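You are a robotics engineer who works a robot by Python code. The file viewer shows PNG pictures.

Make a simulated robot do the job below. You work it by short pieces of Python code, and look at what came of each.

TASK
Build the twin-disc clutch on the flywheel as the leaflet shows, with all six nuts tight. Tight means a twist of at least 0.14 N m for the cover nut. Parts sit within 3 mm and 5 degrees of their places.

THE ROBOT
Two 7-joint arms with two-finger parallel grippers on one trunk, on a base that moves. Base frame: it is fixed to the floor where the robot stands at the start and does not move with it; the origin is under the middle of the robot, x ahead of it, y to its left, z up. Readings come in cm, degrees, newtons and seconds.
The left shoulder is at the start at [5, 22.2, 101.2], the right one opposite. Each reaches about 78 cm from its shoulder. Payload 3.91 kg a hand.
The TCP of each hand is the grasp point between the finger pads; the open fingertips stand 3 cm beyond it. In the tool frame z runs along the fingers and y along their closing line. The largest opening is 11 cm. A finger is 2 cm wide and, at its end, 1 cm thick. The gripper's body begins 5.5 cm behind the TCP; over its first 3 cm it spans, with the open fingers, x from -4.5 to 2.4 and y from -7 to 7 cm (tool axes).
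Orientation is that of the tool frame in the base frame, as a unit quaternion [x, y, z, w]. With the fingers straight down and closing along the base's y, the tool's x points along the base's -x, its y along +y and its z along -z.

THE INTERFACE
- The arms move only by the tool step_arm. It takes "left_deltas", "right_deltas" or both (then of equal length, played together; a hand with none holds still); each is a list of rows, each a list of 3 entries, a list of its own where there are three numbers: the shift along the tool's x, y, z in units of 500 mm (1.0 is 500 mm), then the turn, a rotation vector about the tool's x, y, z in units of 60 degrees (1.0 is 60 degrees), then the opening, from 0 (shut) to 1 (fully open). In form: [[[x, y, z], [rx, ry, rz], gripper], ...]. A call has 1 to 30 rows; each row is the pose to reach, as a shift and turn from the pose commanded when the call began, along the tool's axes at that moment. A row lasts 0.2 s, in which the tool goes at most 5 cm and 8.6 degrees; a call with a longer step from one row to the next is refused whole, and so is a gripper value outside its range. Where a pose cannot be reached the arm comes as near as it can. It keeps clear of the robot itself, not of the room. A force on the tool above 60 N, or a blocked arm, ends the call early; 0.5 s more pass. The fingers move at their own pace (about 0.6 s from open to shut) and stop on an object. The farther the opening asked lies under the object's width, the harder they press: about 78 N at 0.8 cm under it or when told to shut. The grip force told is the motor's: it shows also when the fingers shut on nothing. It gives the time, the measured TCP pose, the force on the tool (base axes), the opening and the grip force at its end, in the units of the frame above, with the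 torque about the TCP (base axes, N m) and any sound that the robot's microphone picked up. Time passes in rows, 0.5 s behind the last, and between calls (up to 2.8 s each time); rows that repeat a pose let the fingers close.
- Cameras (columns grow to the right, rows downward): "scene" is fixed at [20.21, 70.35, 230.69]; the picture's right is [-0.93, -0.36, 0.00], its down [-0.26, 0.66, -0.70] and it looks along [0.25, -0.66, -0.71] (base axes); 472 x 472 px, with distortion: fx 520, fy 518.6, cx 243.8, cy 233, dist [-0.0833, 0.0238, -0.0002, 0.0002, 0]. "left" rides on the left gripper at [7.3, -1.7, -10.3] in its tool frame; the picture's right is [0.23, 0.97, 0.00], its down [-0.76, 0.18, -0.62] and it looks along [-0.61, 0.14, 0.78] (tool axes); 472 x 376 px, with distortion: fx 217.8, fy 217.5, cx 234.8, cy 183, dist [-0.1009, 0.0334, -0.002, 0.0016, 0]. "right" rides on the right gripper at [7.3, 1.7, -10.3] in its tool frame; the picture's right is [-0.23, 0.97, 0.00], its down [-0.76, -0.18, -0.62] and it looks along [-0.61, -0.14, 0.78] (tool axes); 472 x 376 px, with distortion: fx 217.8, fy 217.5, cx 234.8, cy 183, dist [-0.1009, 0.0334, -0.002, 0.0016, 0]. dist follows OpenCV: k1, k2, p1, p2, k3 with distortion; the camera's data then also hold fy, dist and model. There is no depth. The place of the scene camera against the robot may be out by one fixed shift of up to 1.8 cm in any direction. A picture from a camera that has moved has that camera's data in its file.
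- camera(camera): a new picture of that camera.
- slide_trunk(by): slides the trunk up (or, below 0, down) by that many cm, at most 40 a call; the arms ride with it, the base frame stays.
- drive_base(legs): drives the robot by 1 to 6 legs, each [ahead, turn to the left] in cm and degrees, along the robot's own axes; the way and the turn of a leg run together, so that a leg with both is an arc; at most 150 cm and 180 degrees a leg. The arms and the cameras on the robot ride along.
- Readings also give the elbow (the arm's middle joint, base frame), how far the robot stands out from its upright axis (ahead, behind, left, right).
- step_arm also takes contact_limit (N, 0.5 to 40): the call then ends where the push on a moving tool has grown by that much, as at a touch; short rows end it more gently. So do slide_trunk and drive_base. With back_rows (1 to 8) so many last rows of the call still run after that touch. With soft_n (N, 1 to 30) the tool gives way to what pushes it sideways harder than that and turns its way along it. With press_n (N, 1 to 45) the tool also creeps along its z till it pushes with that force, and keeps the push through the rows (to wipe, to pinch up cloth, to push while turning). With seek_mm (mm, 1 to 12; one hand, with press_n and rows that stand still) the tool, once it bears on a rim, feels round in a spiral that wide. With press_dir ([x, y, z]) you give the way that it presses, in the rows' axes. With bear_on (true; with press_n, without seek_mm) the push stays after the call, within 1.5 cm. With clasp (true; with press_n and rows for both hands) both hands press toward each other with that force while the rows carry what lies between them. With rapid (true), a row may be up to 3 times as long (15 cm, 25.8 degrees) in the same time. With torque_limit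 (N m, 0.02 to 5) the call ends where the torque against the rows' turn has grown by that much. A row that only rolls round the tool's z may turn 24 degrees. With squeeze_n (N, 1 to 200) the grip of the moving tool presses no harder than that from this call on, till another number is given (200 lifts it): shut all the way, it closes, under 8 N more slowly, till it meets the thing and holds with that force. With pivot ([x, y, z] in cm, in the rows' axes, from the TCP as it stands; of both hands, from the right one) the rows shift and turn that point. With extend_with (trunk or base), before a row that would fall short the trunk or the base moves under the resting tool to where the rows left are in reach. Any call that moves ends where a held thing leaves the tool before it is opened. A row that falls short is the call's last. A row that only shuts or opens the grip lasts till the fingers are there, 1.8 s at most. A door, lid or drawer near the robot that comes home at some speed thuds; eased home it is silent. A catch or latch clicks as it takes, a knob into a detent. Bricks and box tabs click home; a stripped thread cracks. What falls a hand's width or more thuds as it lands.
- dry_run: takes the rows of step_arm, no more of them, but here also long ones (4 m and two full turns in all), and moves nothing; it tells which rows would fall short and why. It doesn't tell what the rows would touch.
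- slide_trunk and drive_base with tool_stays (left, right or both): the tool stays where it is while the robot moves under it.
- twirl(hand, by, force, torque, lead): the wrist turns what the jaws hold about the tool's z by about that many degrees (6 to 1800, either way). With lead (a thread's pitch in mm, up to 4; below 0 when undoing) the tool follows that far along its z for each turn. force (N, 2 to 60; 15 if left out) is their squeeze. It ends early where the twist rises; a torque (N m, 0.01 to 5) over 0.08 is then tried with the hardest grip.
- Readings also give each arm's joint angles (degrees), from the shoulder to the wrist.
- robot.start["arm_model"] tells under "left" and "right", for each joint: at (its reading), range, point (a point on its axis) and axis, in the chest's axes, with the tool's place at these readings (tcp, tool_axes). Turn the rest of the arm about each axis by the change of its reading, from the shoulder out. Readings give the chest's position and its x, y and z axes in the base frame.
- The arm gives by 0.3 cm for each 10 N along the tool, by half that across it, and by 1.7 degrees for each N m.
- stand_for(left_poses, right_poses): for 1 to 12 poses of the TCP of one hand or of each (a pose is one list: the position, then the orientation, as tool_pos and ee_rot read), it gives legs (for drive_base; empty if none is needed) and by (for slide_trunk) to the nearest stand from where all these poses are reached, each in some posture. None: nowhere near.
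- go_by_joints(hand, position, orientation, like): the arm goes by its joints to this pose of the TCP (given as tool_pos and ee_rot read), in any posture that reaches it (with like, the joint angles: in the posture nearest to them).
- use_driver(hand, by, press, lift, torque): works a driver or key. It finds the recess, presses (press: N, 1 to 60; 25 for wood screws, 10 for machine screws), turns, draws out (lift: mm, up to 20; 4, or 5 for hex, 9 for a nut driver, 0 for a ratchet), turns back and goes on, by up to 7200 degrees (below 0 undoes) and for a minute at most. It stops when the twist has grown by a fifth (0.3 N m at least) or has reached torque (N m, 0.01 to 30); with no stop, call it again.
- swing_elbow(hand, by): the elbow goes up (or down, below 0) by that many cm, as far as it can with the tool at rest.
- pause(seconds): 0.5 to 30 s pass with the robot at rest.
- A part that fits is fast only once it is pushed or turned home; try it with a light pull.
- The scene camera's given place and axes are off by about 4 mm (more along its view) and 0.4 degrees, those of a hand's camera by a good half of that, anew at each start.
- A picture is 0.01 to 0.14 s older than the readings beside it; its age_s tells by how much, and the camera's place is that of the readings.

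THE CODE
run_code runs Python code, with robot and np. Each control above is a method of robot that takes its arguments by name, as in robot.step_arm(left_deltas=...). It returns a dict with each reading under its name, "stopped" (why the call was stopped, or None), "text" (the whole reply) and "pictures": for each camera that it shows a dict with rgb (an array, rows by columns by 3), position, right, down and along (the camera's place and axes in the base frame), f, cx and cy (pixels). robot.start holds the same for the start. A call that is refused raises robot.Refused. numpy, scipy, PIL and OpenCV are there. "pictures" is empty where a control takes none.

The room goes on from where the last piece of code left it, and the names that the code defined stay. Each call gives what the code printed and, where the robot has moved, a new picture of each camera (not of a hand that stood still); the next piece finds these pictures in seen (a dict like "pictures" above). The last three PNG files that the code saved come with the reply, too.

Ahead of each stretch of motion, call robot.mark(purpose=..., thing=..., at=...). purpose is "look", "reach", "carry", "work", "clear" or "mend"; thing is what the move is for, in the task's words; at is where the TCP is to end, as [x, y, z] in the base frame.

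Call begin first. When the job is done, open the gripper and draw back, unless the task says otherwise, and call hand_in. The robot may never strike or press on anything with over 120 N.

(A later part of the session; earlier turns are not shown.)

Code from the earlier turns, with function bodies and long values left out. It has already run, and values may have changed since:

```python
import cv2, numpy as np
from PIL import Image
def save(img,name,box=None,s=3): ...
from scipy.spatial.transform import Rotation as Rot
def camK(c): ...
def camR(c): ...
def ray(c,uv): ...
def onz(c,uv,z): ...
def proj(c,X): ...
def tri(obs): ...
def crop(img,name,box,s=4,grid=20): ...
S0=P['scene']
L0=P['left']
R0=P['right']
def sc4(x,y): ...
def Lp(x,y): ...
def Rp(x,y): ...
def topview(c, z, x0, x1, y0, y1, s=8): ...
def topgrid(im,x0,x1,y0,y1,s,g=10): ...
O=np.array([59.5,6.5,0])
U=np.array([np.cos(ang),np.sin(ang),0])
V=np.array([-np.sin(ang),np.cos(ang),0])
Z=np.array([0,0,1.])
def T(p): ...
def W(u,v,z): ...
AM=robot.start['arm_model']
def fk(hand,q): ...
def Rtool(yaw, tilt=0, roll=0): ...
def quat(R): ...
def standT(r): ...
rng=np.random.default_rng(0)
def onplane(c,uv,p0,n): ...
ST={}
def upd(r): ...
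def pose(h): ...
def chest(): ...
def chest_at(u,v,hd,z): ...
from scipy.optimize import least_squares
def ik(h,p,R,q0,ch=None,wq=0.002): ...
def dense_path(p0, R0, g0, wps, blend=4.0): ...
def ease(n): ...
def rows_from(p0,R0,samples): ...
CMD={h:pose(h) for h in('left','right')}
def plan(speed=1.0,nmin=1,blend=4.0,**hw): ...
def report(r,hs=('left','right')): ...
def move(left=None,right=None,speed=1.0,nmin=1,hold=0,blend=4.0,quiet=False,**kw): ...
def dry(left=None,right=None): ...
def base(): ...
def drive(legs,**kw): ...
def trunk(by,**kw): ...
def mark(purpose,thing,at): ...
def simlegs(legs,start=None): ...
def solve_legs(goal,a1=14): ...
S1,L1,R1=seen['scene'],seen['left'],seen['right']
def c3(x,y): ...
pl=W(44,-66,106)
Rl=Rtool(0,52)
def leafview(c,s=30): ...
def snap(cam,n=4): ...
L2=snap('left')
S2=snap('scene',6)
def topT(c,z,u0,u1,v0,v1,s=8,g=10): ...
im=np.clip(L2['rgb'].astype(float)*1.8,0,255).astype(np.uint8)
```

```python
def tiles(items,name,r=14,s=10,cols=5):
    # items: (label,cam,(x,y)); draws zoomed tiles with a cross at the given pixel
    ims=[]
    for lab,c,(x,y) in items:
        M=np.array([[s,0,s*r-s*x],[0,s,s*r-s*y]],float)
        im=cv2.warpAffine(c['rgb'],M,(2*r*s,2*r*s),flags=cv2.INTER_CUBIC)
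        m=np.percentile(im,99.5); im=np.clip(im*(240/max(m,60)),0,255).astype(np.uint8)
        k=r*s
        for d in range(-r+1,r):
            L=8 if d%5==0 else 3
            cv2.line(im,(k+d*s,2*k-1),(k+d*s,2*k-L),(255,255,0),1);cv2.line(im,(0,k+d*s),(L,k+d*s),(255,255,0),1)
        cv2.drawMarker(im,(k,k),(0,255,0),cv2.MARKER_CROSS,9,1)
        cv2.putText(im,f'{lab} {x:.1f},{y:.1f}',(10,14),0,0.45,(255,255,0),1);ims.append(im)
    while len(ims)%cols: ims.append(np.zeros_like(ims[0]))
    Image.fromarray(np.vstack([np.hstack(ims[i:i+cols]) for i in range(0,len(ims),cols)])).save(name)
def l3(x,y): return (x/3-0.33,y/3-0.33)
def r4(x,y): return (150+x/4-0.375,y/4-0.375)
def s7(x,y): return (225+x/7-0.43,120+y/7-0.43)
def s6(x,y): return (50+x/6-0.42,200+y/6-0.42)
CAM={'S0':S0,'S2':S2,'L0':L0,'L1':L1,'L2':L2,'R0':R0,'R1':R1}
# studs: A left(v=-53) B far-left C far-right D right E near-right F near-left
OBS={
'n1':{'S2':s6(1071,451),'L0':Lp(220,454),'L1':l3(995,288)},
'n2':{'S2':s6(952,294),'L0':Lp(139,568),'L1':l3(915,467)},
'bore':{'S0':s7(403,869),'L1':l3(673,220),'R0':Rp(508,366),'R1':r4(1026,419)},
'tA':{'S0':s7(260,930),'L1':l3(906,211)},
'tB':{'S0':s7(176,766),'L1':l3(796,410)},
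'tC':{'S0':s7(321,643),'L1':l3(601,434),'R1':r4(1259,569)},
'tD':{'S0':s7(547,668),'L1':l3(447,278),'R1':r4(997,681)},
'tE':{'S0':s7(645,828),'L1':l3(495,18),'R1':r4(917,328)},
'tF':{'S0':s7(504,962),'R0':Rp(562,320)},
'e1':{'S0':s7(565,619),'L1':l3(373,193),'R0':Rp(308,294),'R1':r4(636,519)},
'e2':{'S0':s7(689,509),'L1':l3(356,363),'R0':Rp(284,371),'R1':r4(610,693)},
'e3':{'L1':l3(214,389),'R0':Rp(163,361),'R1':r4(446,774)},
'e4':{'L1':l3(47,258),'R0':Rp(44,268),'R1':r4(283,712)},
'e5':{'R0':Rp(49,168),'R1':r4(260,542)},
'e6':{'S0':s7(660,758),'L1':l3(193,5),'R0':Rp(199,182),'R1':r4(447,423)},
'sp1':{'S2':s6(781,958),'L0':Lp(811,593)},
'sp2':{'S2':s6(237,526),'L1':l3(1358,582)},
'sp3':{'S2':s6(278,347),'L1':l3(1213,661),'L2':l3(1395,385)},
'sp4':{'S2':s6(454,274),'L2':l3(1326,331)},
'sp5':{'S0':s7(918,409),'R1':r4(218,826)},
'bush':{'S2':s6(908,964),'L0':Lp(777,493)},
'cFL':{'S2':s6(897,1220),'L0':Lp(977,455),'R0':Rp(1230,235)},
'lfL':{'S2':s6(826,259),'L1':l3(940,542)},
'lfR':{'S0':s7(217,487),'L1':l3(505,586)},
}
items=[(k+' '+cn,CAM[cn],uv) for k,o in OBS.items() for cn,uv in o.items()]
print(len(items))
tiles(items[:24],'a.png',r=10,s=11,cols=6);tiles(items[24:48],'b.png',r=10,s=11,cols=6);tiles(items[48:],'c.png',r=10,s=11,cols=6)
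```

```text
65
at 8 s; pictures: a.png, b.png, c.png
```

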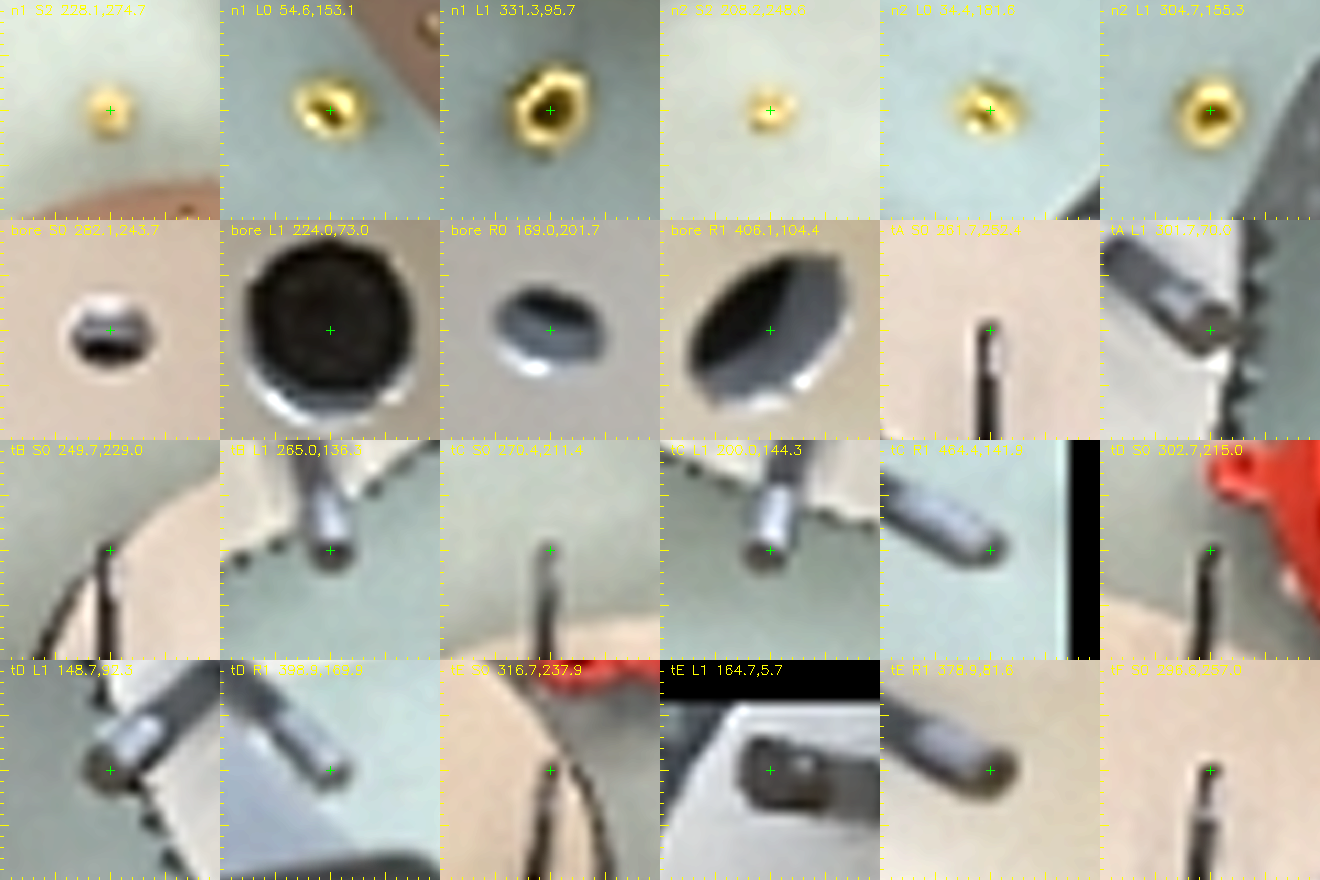

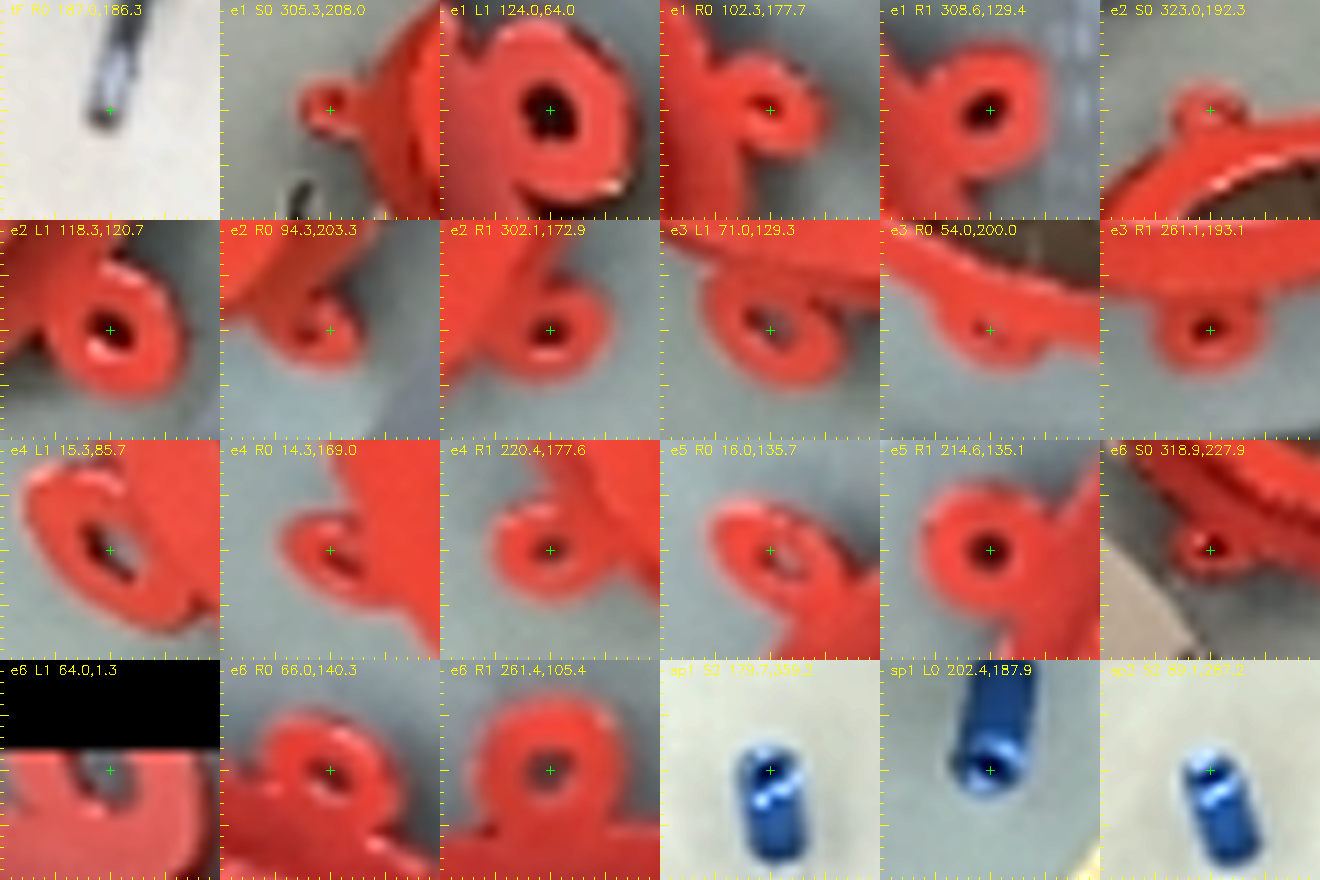

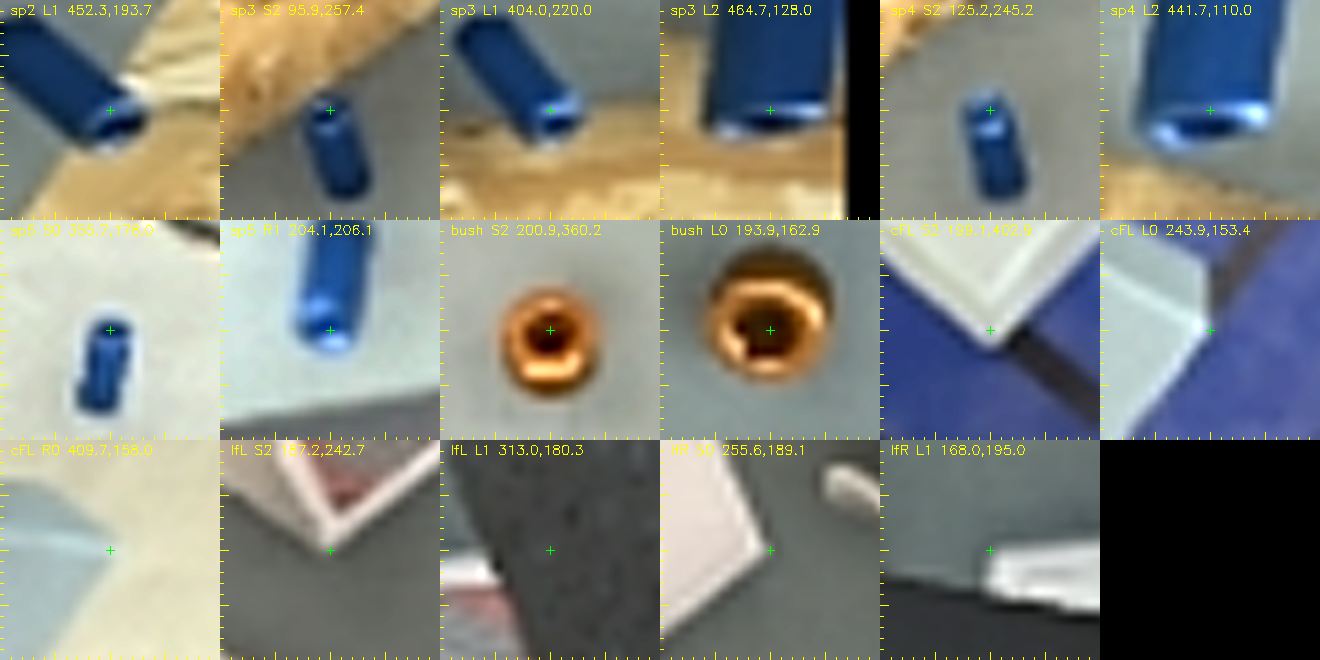

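```python
def adj(k,c,dx,dy): OBS[k][c]=(OBS[k][c][0]+dx,OBS[k][c][1]+dy)
adj('n2','L1',0,0.4);adj('n2','L0',0,0.3);adj('bore','S0',0.2,0.4);adj('bore','R0',0,0.2);adj('tA','L1',0,-0.2);adj('tC','L1',-0.4,0.3);adj('tD','L1',-0.4,0)
adj('tC','R1',-0.3,0);adj('tE','L1',0,0.3);adj('tE','R1',0.3,0.3);adj('tF','R0',-0.5,0.3);adj('tD','R1',0.2,0.3);adj('tC','S0',-0.3,0);adj('tB','S0',-0.2,0.3)
adj('e1','L1',0,0.3);adj('e2','R0',-1.2,-0.2);adj('e2','L1',0,0.3);adj('e4','R0',0.5,0.3);adj('e5','R0',0.8,0.4);adj('e6','L1',-0.7,-0.3);adj('e6','R0',0,0.4)
adj('sp1','S2',0,0.3);adj('sp1','L0',-0.3,-0.4);adj('sp2','S2',0,0.6);adj('sp2','L1',0.6,1.0);adj('sp3','S2',0,0.5);adj('sp3','L1',0.6,0.7);adj('sp3','L2',0,0.8);adj('sp4','S2',-0.3,0.3);adj('sp4','L2',-0.3,1.3)
adj('sp5','S0',0,0.4);adj('sp5','R1',-0.3,0);adj('bush','S2',0,0.3);adj('bush','L0',-0.2,0);adj('cFL','S2',0,1.2);adj('cFL','L0',0,-0.3);adj('cFL','R0',1,-0.3);adj('lfR','S0',-0.4,0);adj('lfR','L1',-0.5,0)
del OBS['lfL']
MOUNT={'S':np.zeros(6),'L':np.zeros(6),'R':np.zeros(6)}
def cal(c,kind,m=None,e=None):
    m=MOUNT[kind] if m is None else m
    if e is not None: m=m+e
    R=camR(c);d=dict(c)
    d['position']=np.array(c['position'])+R@m[:3]
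    R2=R@Rot.from_rotvec(np.radians(m[3:])).as_matrix()
    d['right'],d['down'],d['along']=R2.T
    return d
def fproj(c,X):
    Xc=(np.atleast_2d(X)-c['position'])@np.stack([c['right'],c['down'],c['along']],1)
    x=Xc[:,0]/Xc[:,2];y=Xc[:,1]/Xc[:,2];k1,k2,p1,p2,k3=c['dist'];r2=x*x+y*y;f=1+k1*r2+k2*r2*r2
    return np.c_[c['f']*(x*f+2*p1*x*y+p2*(r2+2*x*x))+c['cx'],c['fy']*(y*f+p1*(r2+2*y*y)+2*p2*x*y)+c['cy']]
PT={};PERR={}
def BA(extra=None,verbose=True,sp=0.06,sr=0.08):
    names=[k for k in OBS if len(OBS[k])>1];cams=sorted(set(c for k in names for c in OBS[k] if c[0]!='S'))
    X0=np.array([PT[k] if k in PT else tri([(CAM[c],uv) for c,uv in OBS[k].items()])[0] for k in names])
    x0=np.r_[MOUNT['S'],MOUNT['L'],MOUNT['R'],np.zeros(6*len(cams)),X0.ravel()]
    by={}
    for i,k in enumerate(names):
        for c,uv in OBS[k].items(): by.setdefault(c,[]).append((i,uv))
    by={c:([i for i,_ in l],np.array([uv for _,uv in l])) for c,l in by.items()}
    def un(x): return {'S':x[:6],'L':x[6:12],'R':x[12:18]},x[18:18+6*len(cams)].reshape(-1,6),x[18+6*len(cams):].reshape(-1,3)
    def f(x):
        M,E,X=un(x);r=[]
        for c,(ii,uv) in by.items():
            cc=cal(CAM[c],c[0],M[c[0]],E[cams.index(c)] if c[0]!='S' else None)
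            r.append(((fproj(cc,X[ii])-uv)/0.4).ravel())
        r.append(M['S']/[1.1,1.1,1.2,.3,.3,.3])
        for k in 'LR': r.append(M[k]/[.18,.18,.25,.2,.2,.2])
        r.append((E/[sp,sp,sp,sr,sr,sr]).ravel())
        if extra: r.append(extra(dict(zip(names,X))))
        return np.concatenate(r)
    s=least_squares(f,x0,loss='soft_l1',f_scale=2)
    M,E,X=un(s.x);MOUNT.update(M);PT.update(zip(names,X));PERR.update(zip(cams,E))
    C=np.linalg.inv(s.jac.T@s.jac);sd=np.sqrt(np.diag(C))
    print('mount',M,'\nsd',sd[:18]);print('cost',s.cost,len(s.fun)-len(x0))
    if verbose:
        for i,k in enumerate(names):
            if verbose is not True and k not in verbose: continue
            print(k,T(X[i]),sd[18+6*len(cams)+3*i:][:3],{c:tuple(np.round(fproj(cal(CAM[c],c[0],None,PERR.get(c)),X[i])[0]-uv,1).tolist()) for c,uv in OBS[k].items()})
BA()
```

```text
mount {'S': array([-1.13, -1.11, -0.44, -0.53,  0.18,  0.06]), 'L': array([ 0.05, -0.09, -0.  ,  0.03,  0.07,  0.02]), 'R': array([ 0.07,  0.05, -0.09, -0.22, -0.08,  0.04])} 
sd [0.75 0.78 0.62 0.23 0.22 0.14 0.15 0.15 0.15 0.16 0.13 0.1  0.14 0.15 0.18 0.16 0.13 0.12]
cost 880.9341290230758 57
n1 [ 26.75 -43.02  82.15] [0.23 0.19 0.25] {'S2': (-0.1, -0.0), 'L0': (-0.0, 0.1), 'L1': (-0.1, -0.1)}
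n2 [ 41.47 -48.06  82.06] [0.28 0.2  0.28] {'S2': (-0.3, -0.0), 'L0': (-0.1, -0.0), 'L1': (-0.0, -0.1)}
bore [ 18.43 -64.97  86.59] [0.21 0.15 0.27] {'S0': (-0.4, -0.2), 'L1': (-0.4, -0.0), 'R0': (0.3, -0.2), 'R1': (0.2, -0.0)}
tA [ 18.45 -52.28  92.6 ] [0.21 0.16 0.29] {'S0': (-0.0, -0.0), 'L1': (-0.0, -0.0)}
tB [ 29.39 -58.7   92.36] [0.25 0.17 0.32] {'S0': (-0.0, -0.0), 'L1': (-0.0, -0.0)}
tC [ 24.97 -65.31 101.41] [0.26 0.26 0.34] {'S0': (0.3, -3.8), 'L1': (24.9, -1.8), 'R1': (-0.4, 25.4)}
tD [ 16.62 -74.14 100.54] [0.19 0.15 0.23] {'S0': (0.1, -8.2), 'L1': (-0.1, 0.4), 'R1': (-0.0, -15.6)}
tE [  7.47 -71.17  92.36] [0.18 0.14 0.25] {'S0': (-0.2, -0.0), 'L1': (-0.3, 0.3), 'R1': (0.1, -0.5)}
tF [  7.61 -58.72  92.31] [0.26 0.23 0.39] {'S0': (0.0, 0.1), 'R0': (-0.0, 0.0)}
e1 [ 14.32 -84.27  83.43] [0.21 0.19 0.31] {'S0': (13.2, 19.2), 'L1': (0.0, 0.2), 'R0': (-0.1, -0.1), 'R1': (0.3, 0.3)}
e2 [ 25.11 -90.69  83.34] [0.26 0.24 0.35] {'S0': (-17.4, 15.0), 'L1': (-0.0, -0.3), 'R0': (-0.9, 0.2), 'R1': (0.1, 0.3)}
e3 [  25.18 -103.35   83.26] [0.26 0.32 0.38] {'L1': (0.3, -0.2), 'R0': (-0.3, -0.1), 'R1': (0.1, 0.3)}
e4 [  14.1  -109.69   83.22] [0.21 0.33 0.37] {'L1': (-0.0, -0.2), 'R0': (0.3, 0.2), 'R1': (-0.2, 0.3)}
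e5 [   3.18 -103.17   83.34] [0.19 0.28 0.38] {'R0': (0.0, 0.2), 'R1': (-0.1, -0.1)}
e6 [  3.38 -90.54  83.36] [0.18 0.19 0.31] {'S0': (31.0, 3.3), 'L1': (-0.3, 0.2), 'R0': (0.2, 0.0), 'R1': (0.4, 0.2)}
sp1 [13.85 -4.74 85.06] [0.32 0.23 0.42] {'S2': (0.1, 0.2), 'L0': (-0.1, 0.1)}
sp2 [58.69 -4.28 85.58] [0.34 0.31 0.27] {'S2': (0.3, 0.5), 'L1': (-0.0, 0.5)}
sp3 [ 68.23 -15.08  85.63] [0.31 0.28 0.24] {'S2': (0.0, 0.2), 'L1': (-0.1, 0.3), 'L2': (0.1, -0.0)}
sp4 [ 64.6  -26.39  85.67] [0.31 0.26 0.23] {'S2': (0.0, 0.1), 'L2': (-0.0, 0.0)}
sp5 [  17.88 -118.15   85.88] [0.39 0.88 0.9 ] {'S0': (-0.2, -0.8), 'R1': (-0.0, -0.4)}
bush [ 9.38 -9.68 82.87] [0.31 0.23 0.47] {'S2': (0.1, 0.2), 'L0': (-0.1, 0.1)}
cFL [ 1.08  0.58 80.6 ] [0.26 0.26 0.4 ] {'S2': (-0.5, -2.3), 'L0': (0.6, -0.2), 'R0': (-0.1, -0.4)}
lfR [ 49.63 -87.46  81.94] [0.49 0.66 0.78] {'S0': (-0.1, -0.2), 'L1': (0.0, -0.1)}
at 8 s; pictures: none, as the robot has not moved
```

```python
OBS['tB']['R1']=OBS['tC'].pop('R1');OBS['tC']['R1']=OBS['tD'].pop('R1')
OBS['e3']['S0']=OBS['e2'].pop('S0');OBS['e2']['S0']=OBS['e1'].pop('S0');OBS['e1']['S0']=OBS['e6'].pop('S0')
del OBS['cFL']
PT.clear()
STUDS=['tA','tB','tC','tD','tE','tF']
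def hexfit(Ps):
    Ps=np.array(Ps);c=Ps.mean(0);zc=(Ps[:,0]-c[0])+1j*(Ps[:,1]-c[1]);k=np.exp(-1j*np.pi/3*np.arange(6));a=(zc/k).mean()
    m=a*k;return c,a,np.c_[c[0]+m.real,c[1]+m.imag,np.full(6,c[2])]
def extra(X):
    Ps=np.array([X[k] for k in STUDS]);c,a,m=hexfit(Ps)
    return np.r_[((Ps-m)/0.01).ravel(),(X['bore'][:2]-c[:2])/0.01,(X['n1'][2]-X['n2'][2])/0.02,[(X[k][2]-X['sp1'][2])/0.03 for k in('sp2','sp3','sp4','sp5')]]
BA(extra)
c,a,m=hexfit([T(PT[k]) for k in STUDS]);print(c,abs(a),np.degrees(np.angle(a)))
c,a,m=hexfit([T(PT['e%d'%k]) for k in range(1,7)]);print(c,abs(a),np.degrees(np.angle(a)))
```

```text
mount {'S': array([-0.41,  0.11,  0.14, -0.16, -0.04, -0.1 ]), 'L': array([ 0.  , -0.04, -0.  ,  0.06,  0.11,  0.01]), 'R': array([ 0.09,  0.14, -0.26, -0.24, -0.04,  0.09])} 
sd [0.52 0.6  0.53 0.18 0.15 0.13 0.14 0.14 0.15 0.14 0.12 0.1  0.13 0.15 0.17 0.16 0.11 0.11]
cost 15.026928023362933 79
n1 [ 26.77 -43.04  82.16] [0.21 0.17 0.24] {'S2': (-0.2, 0.1), 'L0': (0.0, 0.1), 'L1': (-0.2, -0.1)}
n2 [ 41.43 -48.06  82.16] [0.26 0.19 0.24] {'S2': (-0.3, -0.0), 'L0': (-0.3, -0.0), 'L1': (0.1, -0.1)}
bore [ 18.43 -64.92  86.77] [0.18 0.13 0.23] {'S0': (-0.2, -0.1), 'L1': (-0.1, -0.1), 'R0': (0.1, -0.2), 'R1': (0.2, 0.0)}
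tA [ 18.49 -52.32  92.56] [0.18 0.14 0.2 ] {'S0': (-0.1, 0.0), 'L1': (-0.2, 0.0)}
tB [ 29.37 -58.68  92.56] [0.21 0.15 0.2 ] {'S0': (0.0, -0.2), 'L1': (0.3, 0.2), 'R1': (-0.3, 0.1)}
tC [ 29.31 -71.28  92.56] [0.21 0.14 0.2 ] {'S0': (0.2, 0.1), 'L1': (-0.1, -0.0), 'R1': (0.3, -0.0)}
tD [ 18.37 -77.52  92.56] [0.18 0.14 0.2 ] {'S0': (0.0, 0.6), 'L1': (0.2, 0.2)}
tE [  7.49 -71.17  92.56] [0.16 0.13 0.2 ] {'S0': (0.1, -0.1), 'L1': (-0.4, -0.0), 'R1': (0.0, -0.1)}
tF [  7.55 -58.57  92.56] [0.16 0.13 0.2 ] {'S0': (0.0, 0.1), 'R0': (0.2, 0.1)}
e1 [ 14.32 -84.25  83.43] [0.19 0.16 0.26] {'L1': (0.2, -0.0), 'R0': (-0.2, -0.3), 'R1': (0.1, 0.1), 'S0': (0.0, -0.2)}
e2 [ 25.31 -90.68  83.17] [0.23 0.21 0.3 ] {'L1': (0.7, -0.1), 'R0': (-0.5, 0.0), 'R1': (-0.0, 0.1), 'S0': (0.4, -0.1)}
e3 [  25.23 -103.35   83.32] [0.23 0.27 0.31] {'L1': (0.2, -0.1), 'R0': (-0.4, 0.0), 'R1': (0.0, 0.1), 'S0': (-0.2, 0.2)}
e4 [  14.18 -109.76   83.19] [0.2  0.28 0.32] {'L1': (-0.0, -0.2), 'R0': (0.3, 0.3), 'R1': (-0.3, 0.1)}
e5 [   3.24 -103.24   83.28] [0.19 0.26 0.35] {'R0': (0.1, 0.2), 'R1': (-0.2, -0.1)}
e6 [  3.39 -90.57  83.28] [0.17 0.16 0.27] {'L1': (-0.1, 0.0), 'R0': (0.2, -0.2), 'R1': (0.1, 0.1)}
sp1 [13.4  -4.84 85.63] [0.2  0.23 0.21] {'S2': (0.2, -0.3), 'L0': (0.2, 0.1)}
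sp2 [58.52 -4.35 85.63] [0.29 0.29 0.21] {'S2': (0.1, 0.2), 'L1': (-0.0, 0.1)}
sp3 [ 68.14 -15.11  85.63] [0.3  0.27 0.21] {'S2': (-0.1, -0.0), 'L1': (-0.2, 0.1), 'L2': (0.1, -0.0)}
sp4 [ 64.55 -26.41  85.63] [0.29 0.24 0.21] {'S2': (-0.1, 0.1), 'L2': (-0.0, -0.1)}
sp5 [  18.29 -118.48   85.63] [0.22 0.29 0.21] {'S0': (0.1, -0.4), 'R1': (0.1, -0.2)}
bush [ 9.1  -9.75 83.28] [0.27 0.22 0.41] {'S2': (-0.0, -0.1), 'L0': (0.0, -0.0)}
lfR [ 49.9  -87.59  81.79] [0.44 0.59 0.69] {'S0': (0.1, 0.2), 'L1': (-0.0, 0.2)}
[ 18.43 -64.92  92.56] 12.601376009371446 89.72024625665675
[ 14.28 -96.97  83.28] 12.699667002337964 89.66009096276805
at 8 s; pictures: none, as the robot has not moved
```

```python
def incam_tool(c,kind):
    p,R=c['tool'];cc=cal(c,kind);d=dict(cc)
    d['position']=R.T@(cc['position']-p)
    for k in('right','down','along'): d[k]=R.T@cc[k]
    return d
LT=incam_tool(L2,'L');print(LT['position'],LT['right'],LT['down'],LT['along'])
def planeview(c,p0,a,b,ra,rb,s=60,g=1):
    A,B=np.meshgrid(np.arange(ra[0],ra[1],1/s),np.arange(rb[0],rb[1],1/s))
    Pw=np.array(p0)+A.reshape(-1,1)*np.array(a)+B.reshape(-1,1)*np.array(b)
    uv=fproj(c,Pw).astype(np.float32).reshape(A.shape+(2,))
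    im=cv2.remap(c['rgb'],uv[...,0],uv[...,1],cv2.INTER_CUBIC)
    if g:
        for x in np.arange(np.ceil(ra[0]/g)*g,ra[1],g):
            X=int((x-ra[0])*s);cv2.line(im,(X,0),(X,8),(255,255,0),1);cv2.putText(im,f'{x:g}',(X-8,20),0,0.4,(255,255,0),1)
            for y in np.arange(np.ceil(rb[0]/g)*g,rb[1],g): cv2.circle(im,(X,int((y-rb[0])*s)),1,(255,255,0),-1)
        for y in np.arange(np.ceil(rb[0]/g)*g,rb[1],g):
            Y=int((y-rb[0])*s);cv2.putText(im,f'{y:g}',(2,Y+4),0,0.4,(255,255,0),1)
    return im
t=dict(LT);t['rgb']=L1['rgb']
Image.fromarray(np.hstack([planeview(t,[0,y,0],[1,0,0],[0,0,1],(-3,3),(-5,4.5),80) for y in(-5.5,5.5)])).save('a.png')
def ikall(h,p,R,ch=None,n=30):
    lo,hi=np.array(AM[h]['range']).T;out=[]
    for i in range(n):
        q,e,el=ik(h,p,R,rng.uniform(lo,hi),ch,wq=1e-4)
        if e<0.05: out.append((q,el,np.min(np.minimum(q-lo,hi-q))))
    return out
def track(h,wps,ch=None,q0=None,start=None,show=True):
    q=np.array(ST[h+'_joint angles'] if q0 is None else q0,float)
    at,S=dense_path(*(CMD[h] if start is None else start),1,wps);lo,hi=np.array(AM[h]['range']).T
    n=int(S)+2;worst=0
    for s in np.linspace(0,S,n)[1:]:
        p,R,_=at(s);q,e,el=ik(h,p,R,q,ch);worst=max(worst,e)
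    if show: print(h,'end q',q.round(),'elbow',el,'worst err %.2f'%worst)
    return q
for yaw in(0,30,60):
    print(yaw);track('left',[(W(25,-30,108),Rtool(yaw/2,10),None),(W(9.1,-9.75,95),Rtool(yaw),None),(W(9.1,-9.75,85.5),Rtool(yaw),None)])
    dry(left=[(W(25,-30,108),Rtool(yaw/2,10),None),(W(9.1,-9.75,95),Rtool(yaw),None),(W(9.1,-9.75,85.5),Rtool(yaw),None)])
```

```text
[  7.25  -1.79 -10.2 ] [ 0.23  0.97 -0.  ] [-0.76  0.18 -0.62] [-0.6   0.14  0.78]
0
left end q [ 106.  136.  -87.  138.  -87.  108. -158.] elbow [-16.99  -1.11  95.66] worst err 15.53
20 rows; left hand would fall short: row 13, 14, 15, 16, 17, 18, 19, 20 (row 13: joint 1, 6 at its end (1 is at the shoulder); short by 4.2 cm and 1.0 degrees; another posture of the arm reaches the last pose; with extend_with the robot looks for a place from which the rows are in reach)
30
left end q [ 106.  136.  -87.  138.  -87.  108. -128.] elbow [-16.99  -1.11  95.66] worst err 15.53
20 rows; left hand would fall short: row 13, 14, 15, 16, 17, 18, 19, 20 (row 13: joint 1, 6 at its end (1 is at the shoulder); short by 4.3 cm and 3.0 degrees; another posture of the arm reaches the last pose; with extend_with the robot looks for a place from which the rows are in reach)
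60
left end q [106. 136. -87. 138. -87. 108. -98.] elbow [-17.    -1.11  95.66] worst err 15.53
20 rows; left hand would fall short: row 12, 13, 14, 15, 16, 17, 18, 19, 20 (row 12: joint 1, 6 at its end (1 is at the shoulder); short by 0.3 cm and 0.0 degrees; another posture of the arm reaches the last pose; with extend_with the robot looks for a place from which the rows are in reach)
at 8 s; pictures: scene, a.png
```

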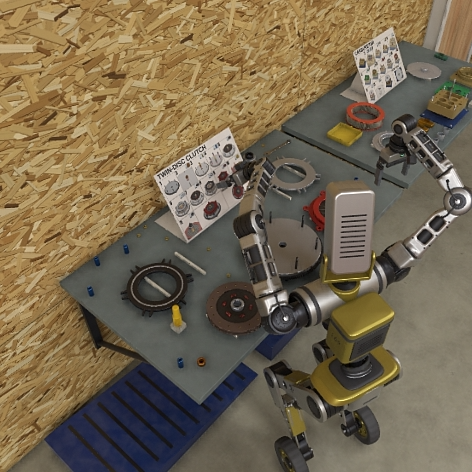

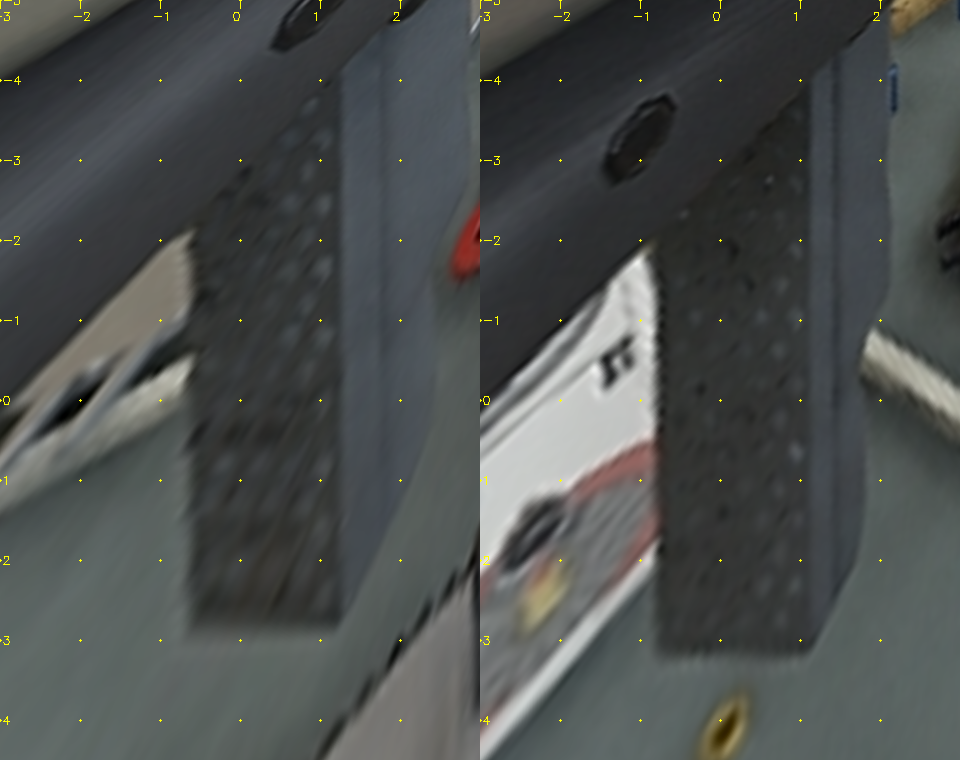

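```python
(bu,bv),bh=base()
for dz in (0,10,15,20):
    ch=(chest()[0]+dz*Z,chest()[1])
    print('dz',dz)
    sols=sorted(ikall('left',W(9.1,-9.75,85.3),Rtool(30),ch,25),key=lambda s:-s[2])
    for q,el,mg in sols[:5]: print('   ',q.round(),el,round(mg))
    st=(CMD['left'][0]+dz*Z,CMD['left'][1])
    q=track('left',[(W(25,-30,108+dz/2),Rtool(15,10),None),(W(9.1,-9.75,95),Rtool(30),None),(W(9.1,-9.75,85.3),Rtool(30),None)],ch,start=st)
    q=track('left',[(W(9.1,-9.75,100),Rtool(30),None),(W(25,-40,102),Rtool(0),None),(W(18.4,-65,100),Rtool(-20),None),(W(18.4,-65,90),Rtool(-20),None)],ch,q0=q,start=(W(9.1,-9.75,85.3),Rtool(30)))
```

```text
dz 0
    [  91.  138.  -82.  138.  -84.   96. -128.] [-18.24  -1.09 100.92] 6
    [  79.  139.  -78.  138.  -81.   87. -130.] [-18.58  -1.63 105.6 ] 6
    [ 160.   10.  106.  138. -148.  -31.  -51.] [  5.42 -25.74 128.05] 6
    [ 129.    4.   96.  138. -113.  -57.  -81.] [ 16.31 -33.33 119.3 ] 6
    [ 113.    3.   90.  138. -105.  -73.  -87.] [ 20.01 -35.22 112.39] 6
left end q [ 106.  137.  -88.  138.  -88.  108. -128.] elbow [-16.96  -1.17  95.3 ] worst err 15.63
left end q [ -66.  147.   78.  112.  -72.   66. -102.] elbow [ 20.85 -23.66 111.16] worst err 9.25
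dz 10
    [  64.  133.  -96.  136.  -96.   60. -124.] [-14.13  -0.84 118.95] 8
    [  84.  135. -104.  136.   79.  -74.   53.] [-17.07  -0.67 112.46] 8
    [  87.  136. -106.  136.   79.  -76.   53.] [-17.39  -0.76 111.44] 8
    [ 65. 133. -96. 136.  83. -60.  55.] [-14.27  -0.81 118.71] 8
    [103.  10. 111. 136.  98.  65.  85.] [ 22.3  -32.19 116.75] 8
left end q [ 110.  142. -113.  136. -108.   95. -132.] elbow [-18.84  -2.69 102.52] worst err 0.50
left end q [ 90.  10. -94.  90. -90.  86. -99.] elbow [ 22.05 -36.42 110.85] worst err 0.00
dz 15
    [  66.  126. -107.  133.   74.  -53.   61.] [-11.43   0.22 121.98] 11
    [  28.  123.  -87.  133. -103.   32. -111.] [ -3.8  -1.9 128.9] 11
    [  52.  124. -100.  133.   75.  -45.   64.] [ -8.7   -0.24 124.94] 11
    [  28.  123.  -86.  133. -103.   32. -111.] [ -3.6   -1.99 129.04] 11
    [ 30. 123. -88. 133.  77. -33.  68.] [ -4.2   -1.73 128.64] 11
left end q [ 120.  147. -125.  133. -120.   94. -137.] elbow [-19.33  -4.87 103.03] worst err 0.00
left end q [  94.    7. -108.   88.  -86.   73.  -99.] elbow [ 21.69 -37.54 117.3 ] worst err 0.00
dz 20
    [  50.  115. -107.  127. -114.   38. -108.] [ -4.76   0.42 127.49] 17
    [  66.  118. -117.  127. -114.   45. -113.] [ -7.86   0.9  125.09] 17
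    [  68.  118. -118.  127. -114.   46. -113.] [ -8.11   0.92 124.87] 17
    [  72.  119. -121.  127. -114.   48. -114.] [ -8.98   0.96 124.1 ] 17
    [  52.  115. -108.  127.   66.  -39.   72.] [ -5.2    0.52 127.19] 17
left end q [ 121.  147. -135.  127. -126.   86. -138.] elbow [-19.23  -5.13 107.45] worst err 0.00
left end q [  92.    4. -116.   85.  -85.   64.  -99.] elbow [ 21.2  -39.06 121.37] worst err 0.00
at 8 s; pictures: none, as the robot has not moved
```

```python
CAM['L2']=L2
mark('reach','pilot bush',W(9.1,-9.75,85.2))
trunk(14)
wp=[(W(27,-27,110),Rtool(18,3),0.8)]
dry(left=wp+[(W(9.1,-9.75,94),Rtool(30),0.5),(W(9.1,-9.75,85.2),Rtool(30),0.5)])
r=move(left=wp)
L3=CAM['L3']=snap('left')
crop(L3['rgb'],'a.png',(0,0,472,250),3)
```

```text
t=9.9 stopped=None
 left: T[ 43.99 -66.03 119.84] F[0.3, -0.3, 0.1] Tq[-0.01, 0.01, 0.02] w11.01 gf0.0 q[125.0, -3.0, -124.8, 52.4, -90.5, 68.2, -104.9] elb[ 15.56 -40.6  131.24] err[0. 0. 0.] [0. 0. 0.]
 right: T[ -6.83 -90.61 133.49] F[0.1, 0.2, 0.5] Tq[0.01, 0.0, -0.01] w10.99 gf0.1 q[11.1, 141.9, 18.0, 85.9, 145.2, -115.1, 12.7] elb[-31.92 -85.72 138.84] err[0. 0. 0.] [0. 0. 0.]
 chest [-19.48 -47.56 115.07]
20 rows; every row is in reach
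t=12.8 stopped=None
 left: T[ 27.03 -26.96 110.16] F[0.0, 0.5, -0.2] Tq[0.01, 0.02, -0.01] w8.82 gf0.1 q[143.9, 74.3, -123.7, 112.6, -73.2, 101.5, -105.3] elb[  9.87  -4.83 122.29] err[0.04 0.03 0.16] [-0.09  0.37 -0.11]
 left joints allow a turn about the tool's z of: [60.0, -280.0]
 chest [-19.49 -47.55 115.08]
at 13 s; pictures: scene, right, left, a.png
```

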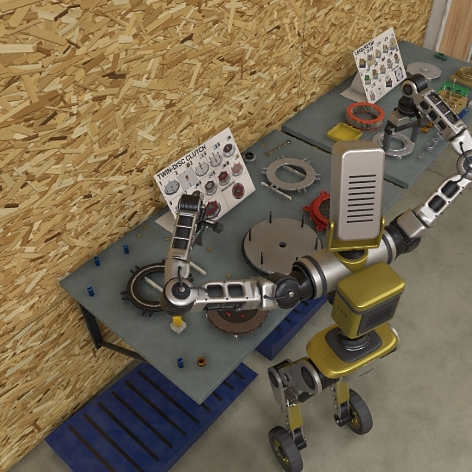

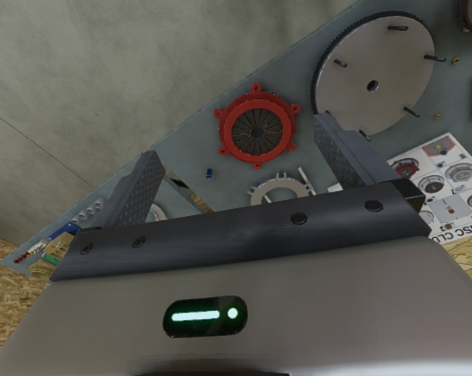

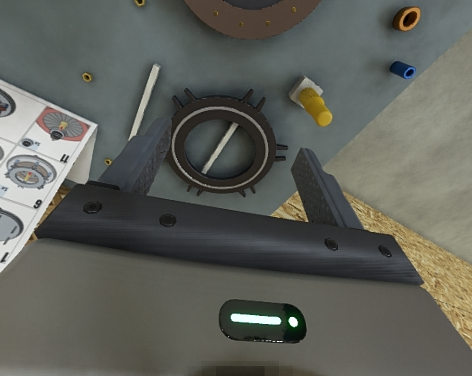

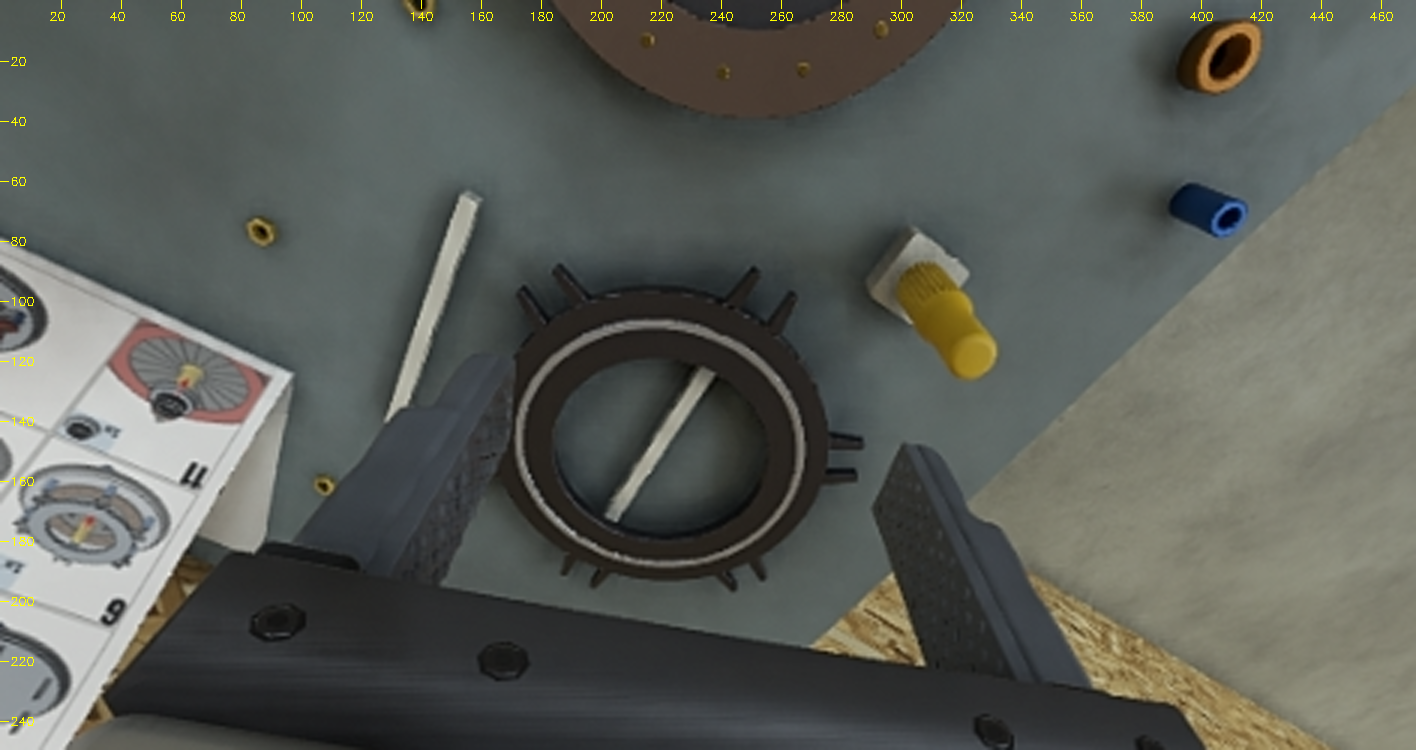

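```python
OBS['bush']['L3']=l3(1227,57);OBS['sp1']['L3']=l3(1229,217);OBS['n2']['L3']=l3(261,231)
OBS['n3']={'S2':s6(701,232),'L3':l3(324,485)}
OBS['ptop']={'S2':s6(754,646),'L3':l3(974,356)}
BA(extra,verbose=['bush','sp1','n2','n3','ptop'])
pb=T(PT['bush'])
r=move(left=[(W(pb[0],pb[1],92),Rtool(30),0.5)])
L4=CAM['L4']=snap('left')
crop(L4['rgb'],'a.png',(100,0,400,230),4)
```

```text
mount {'S': array([-0.31,  0.08,  0.42, -0.14, -0.02, -0.08]), 'L': array([-0.05, -0.02, -0.03,  0.08,  0.07,  0.03]), 'R': array([ 0.05,  0.15, -0.3 , -0.24, -0.07,  0.1 ])} 
sd [0.48 0.57 0.45 0.16 0.14 0.11 0.13 0.14 0.14 0.13 0.11 0.09 0.12 0.15 0.17 0.16 0.11 0.11]
cost 15.954342473312852 87
n2 [ 41.29 -48.19  82.28] [0.21 0.16 0.21] {'S2': (-0.2, 0.0), 'L0': (-0.3, -0.0), 'L1': (0.1, -0.2), 'L3': (-0.0, 0.1)}
sp1 [13.35 -5.01 85.71] [0.15 0.18 0.18] {'S2': (0.2, -0.2), 'L0': (0.2, 0.1), 'L3': (-0.0, 0.0)}
bush [ 9.   -9.94 83.41] [0.15 0.17 0.2 ] {'S2': (0.1, -0.1), 'L0': (-0.0, -0.2), 'L3': (0.0, 0.1)}
n3 [ 57.49 -41.48  82.61] [0.46 0.39 0.58] {'S2': (-0.0, -0.0), 'L3': (0.0, -0.0)}
ptop [ 24.52 -15.05  93.22] [0.16 0.18 0.23] {'S2': (-0.1, -0.0), 'L3': (0.0, -0.0)}
t=15.4 stopped=None
 left: T[  8.97 -10.01  92.08] F[-0.2, 0.3, -0.2] Tq[0.01, -0.01, -0.01] w5.5 gf0.1 q[100.5, 139.4, -104.1, 138.0, -100.7, 91.1, -129.3] elb[-18.52  -1.75 110.82] err[-0.05 -0.06  0.08] [ 0.   -0.    0.06]
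 left joints allow a turn about the tool's z of: [40.0, -300.0]
 chest [-19.55 -47.59 115.2 ]
at 15 s; pictures: scene, left, a.png
```

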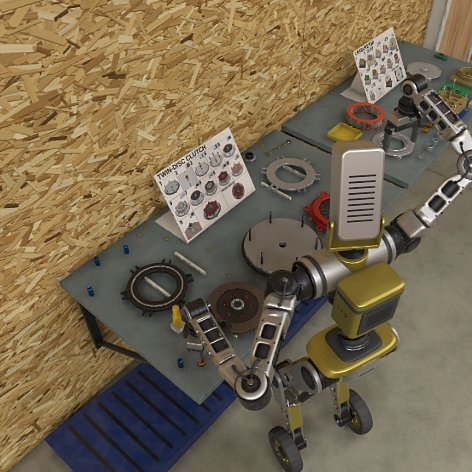

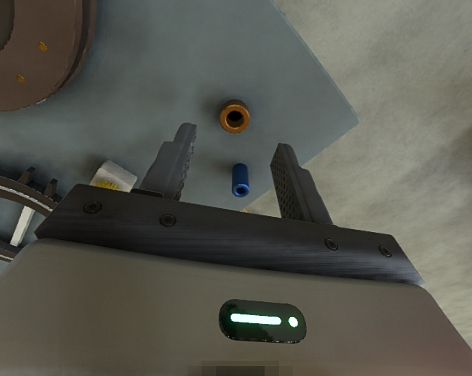

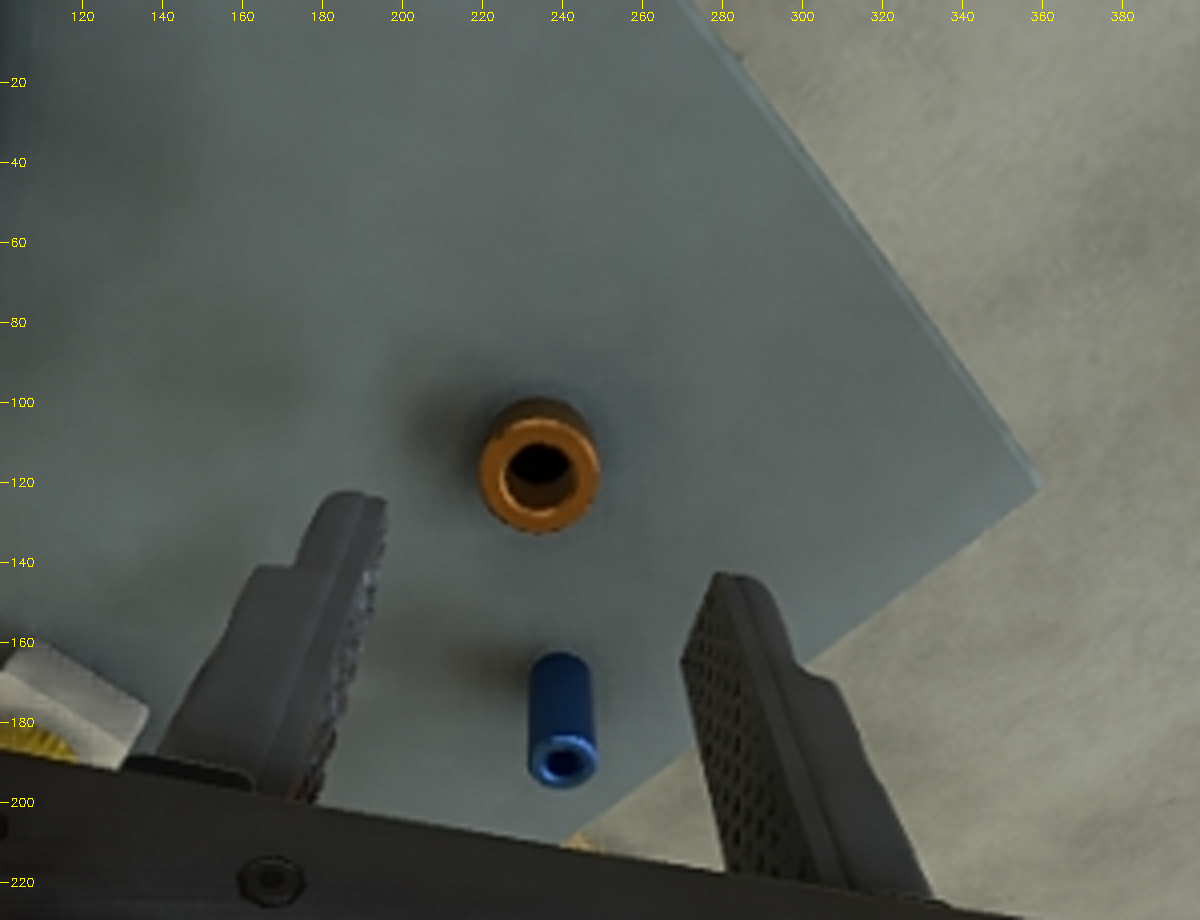

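```python
def rel(c):
    p,R=c['tool'];return R.T@(c['position']-p),R.T@camR(c)
L0['tool']=(np.array(robot.start['left_tool_pos']),Rot.from_quat(robot.start['left_ee_rot']).as_matrix())
R0['tool']=(np.array(robot.start['right_tool_pos']),Rot.from_quat(robot.start['right_ee_rot']).as_matrix())
np.set_printoptions(precision=3)
for k in('L0','L2','L3','L4','R0'):
    a,b=rel(CAM[k]);print(k,a,b[:,0],b[:,2])
np.set_printoptions(precision=2)
def l4(x,y): return (100+x/4-0.375,y/4-0.375)
FC={'L':[(L1,11.01,1,-1,l3(465,348)),(L1,11.01,-1,-1,l3(465,428)),(L1,11.01,1,1,l3(943,456)),(L1,11.01,-1,1,l3(913,512)),(L4,5.5,1,1,l4(717,573)),(L4,5.5,-1,1,l4(682,661)),(L4,5.5,1,-1,l4(386,499))],
'R':[(R0,11.0,1,1,r4(657,463)),(R1,11.0,-1,1,r4(661,570)),(R0,11.0,1,-1,Rp(464,210)),(R0,11.0,-1,-1,Rp(497,274))]}
tiles([(f'{sx} {sy}',c,uv) for h in FC for c,w,sx,sy,uv in FC[h]]+[('bush',L4,l4(539,476)),('sp1',L4,l4(563,762))],'a.png',r=12,s=10,cols=5)
```

```text
L0 [  7.313  -1.605 -10.315] [0.226 0.974 0.   ] [-0.605  0.14   0.783]
L2 [  7.221  -1.784 -10.227] [ 0.229  0.973 -0.001] [-0.605  0.143  0.783]
L3 [  7.294  -1.786 -10.213] [ 0.228  0.974 -0.001] [-0.606  0.142  0.782]
L4 [  7.336  -1.687 -10.29 ] [ 0.228  0.974 -0.   ] [-0.608  0.143  0.781]
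R0 [  7.386   1.835 -10.05 ] [-0.229  0.973 -0.   ] [-0.606 -0.142  0.783]
at 15 s; pictures: a.png
```

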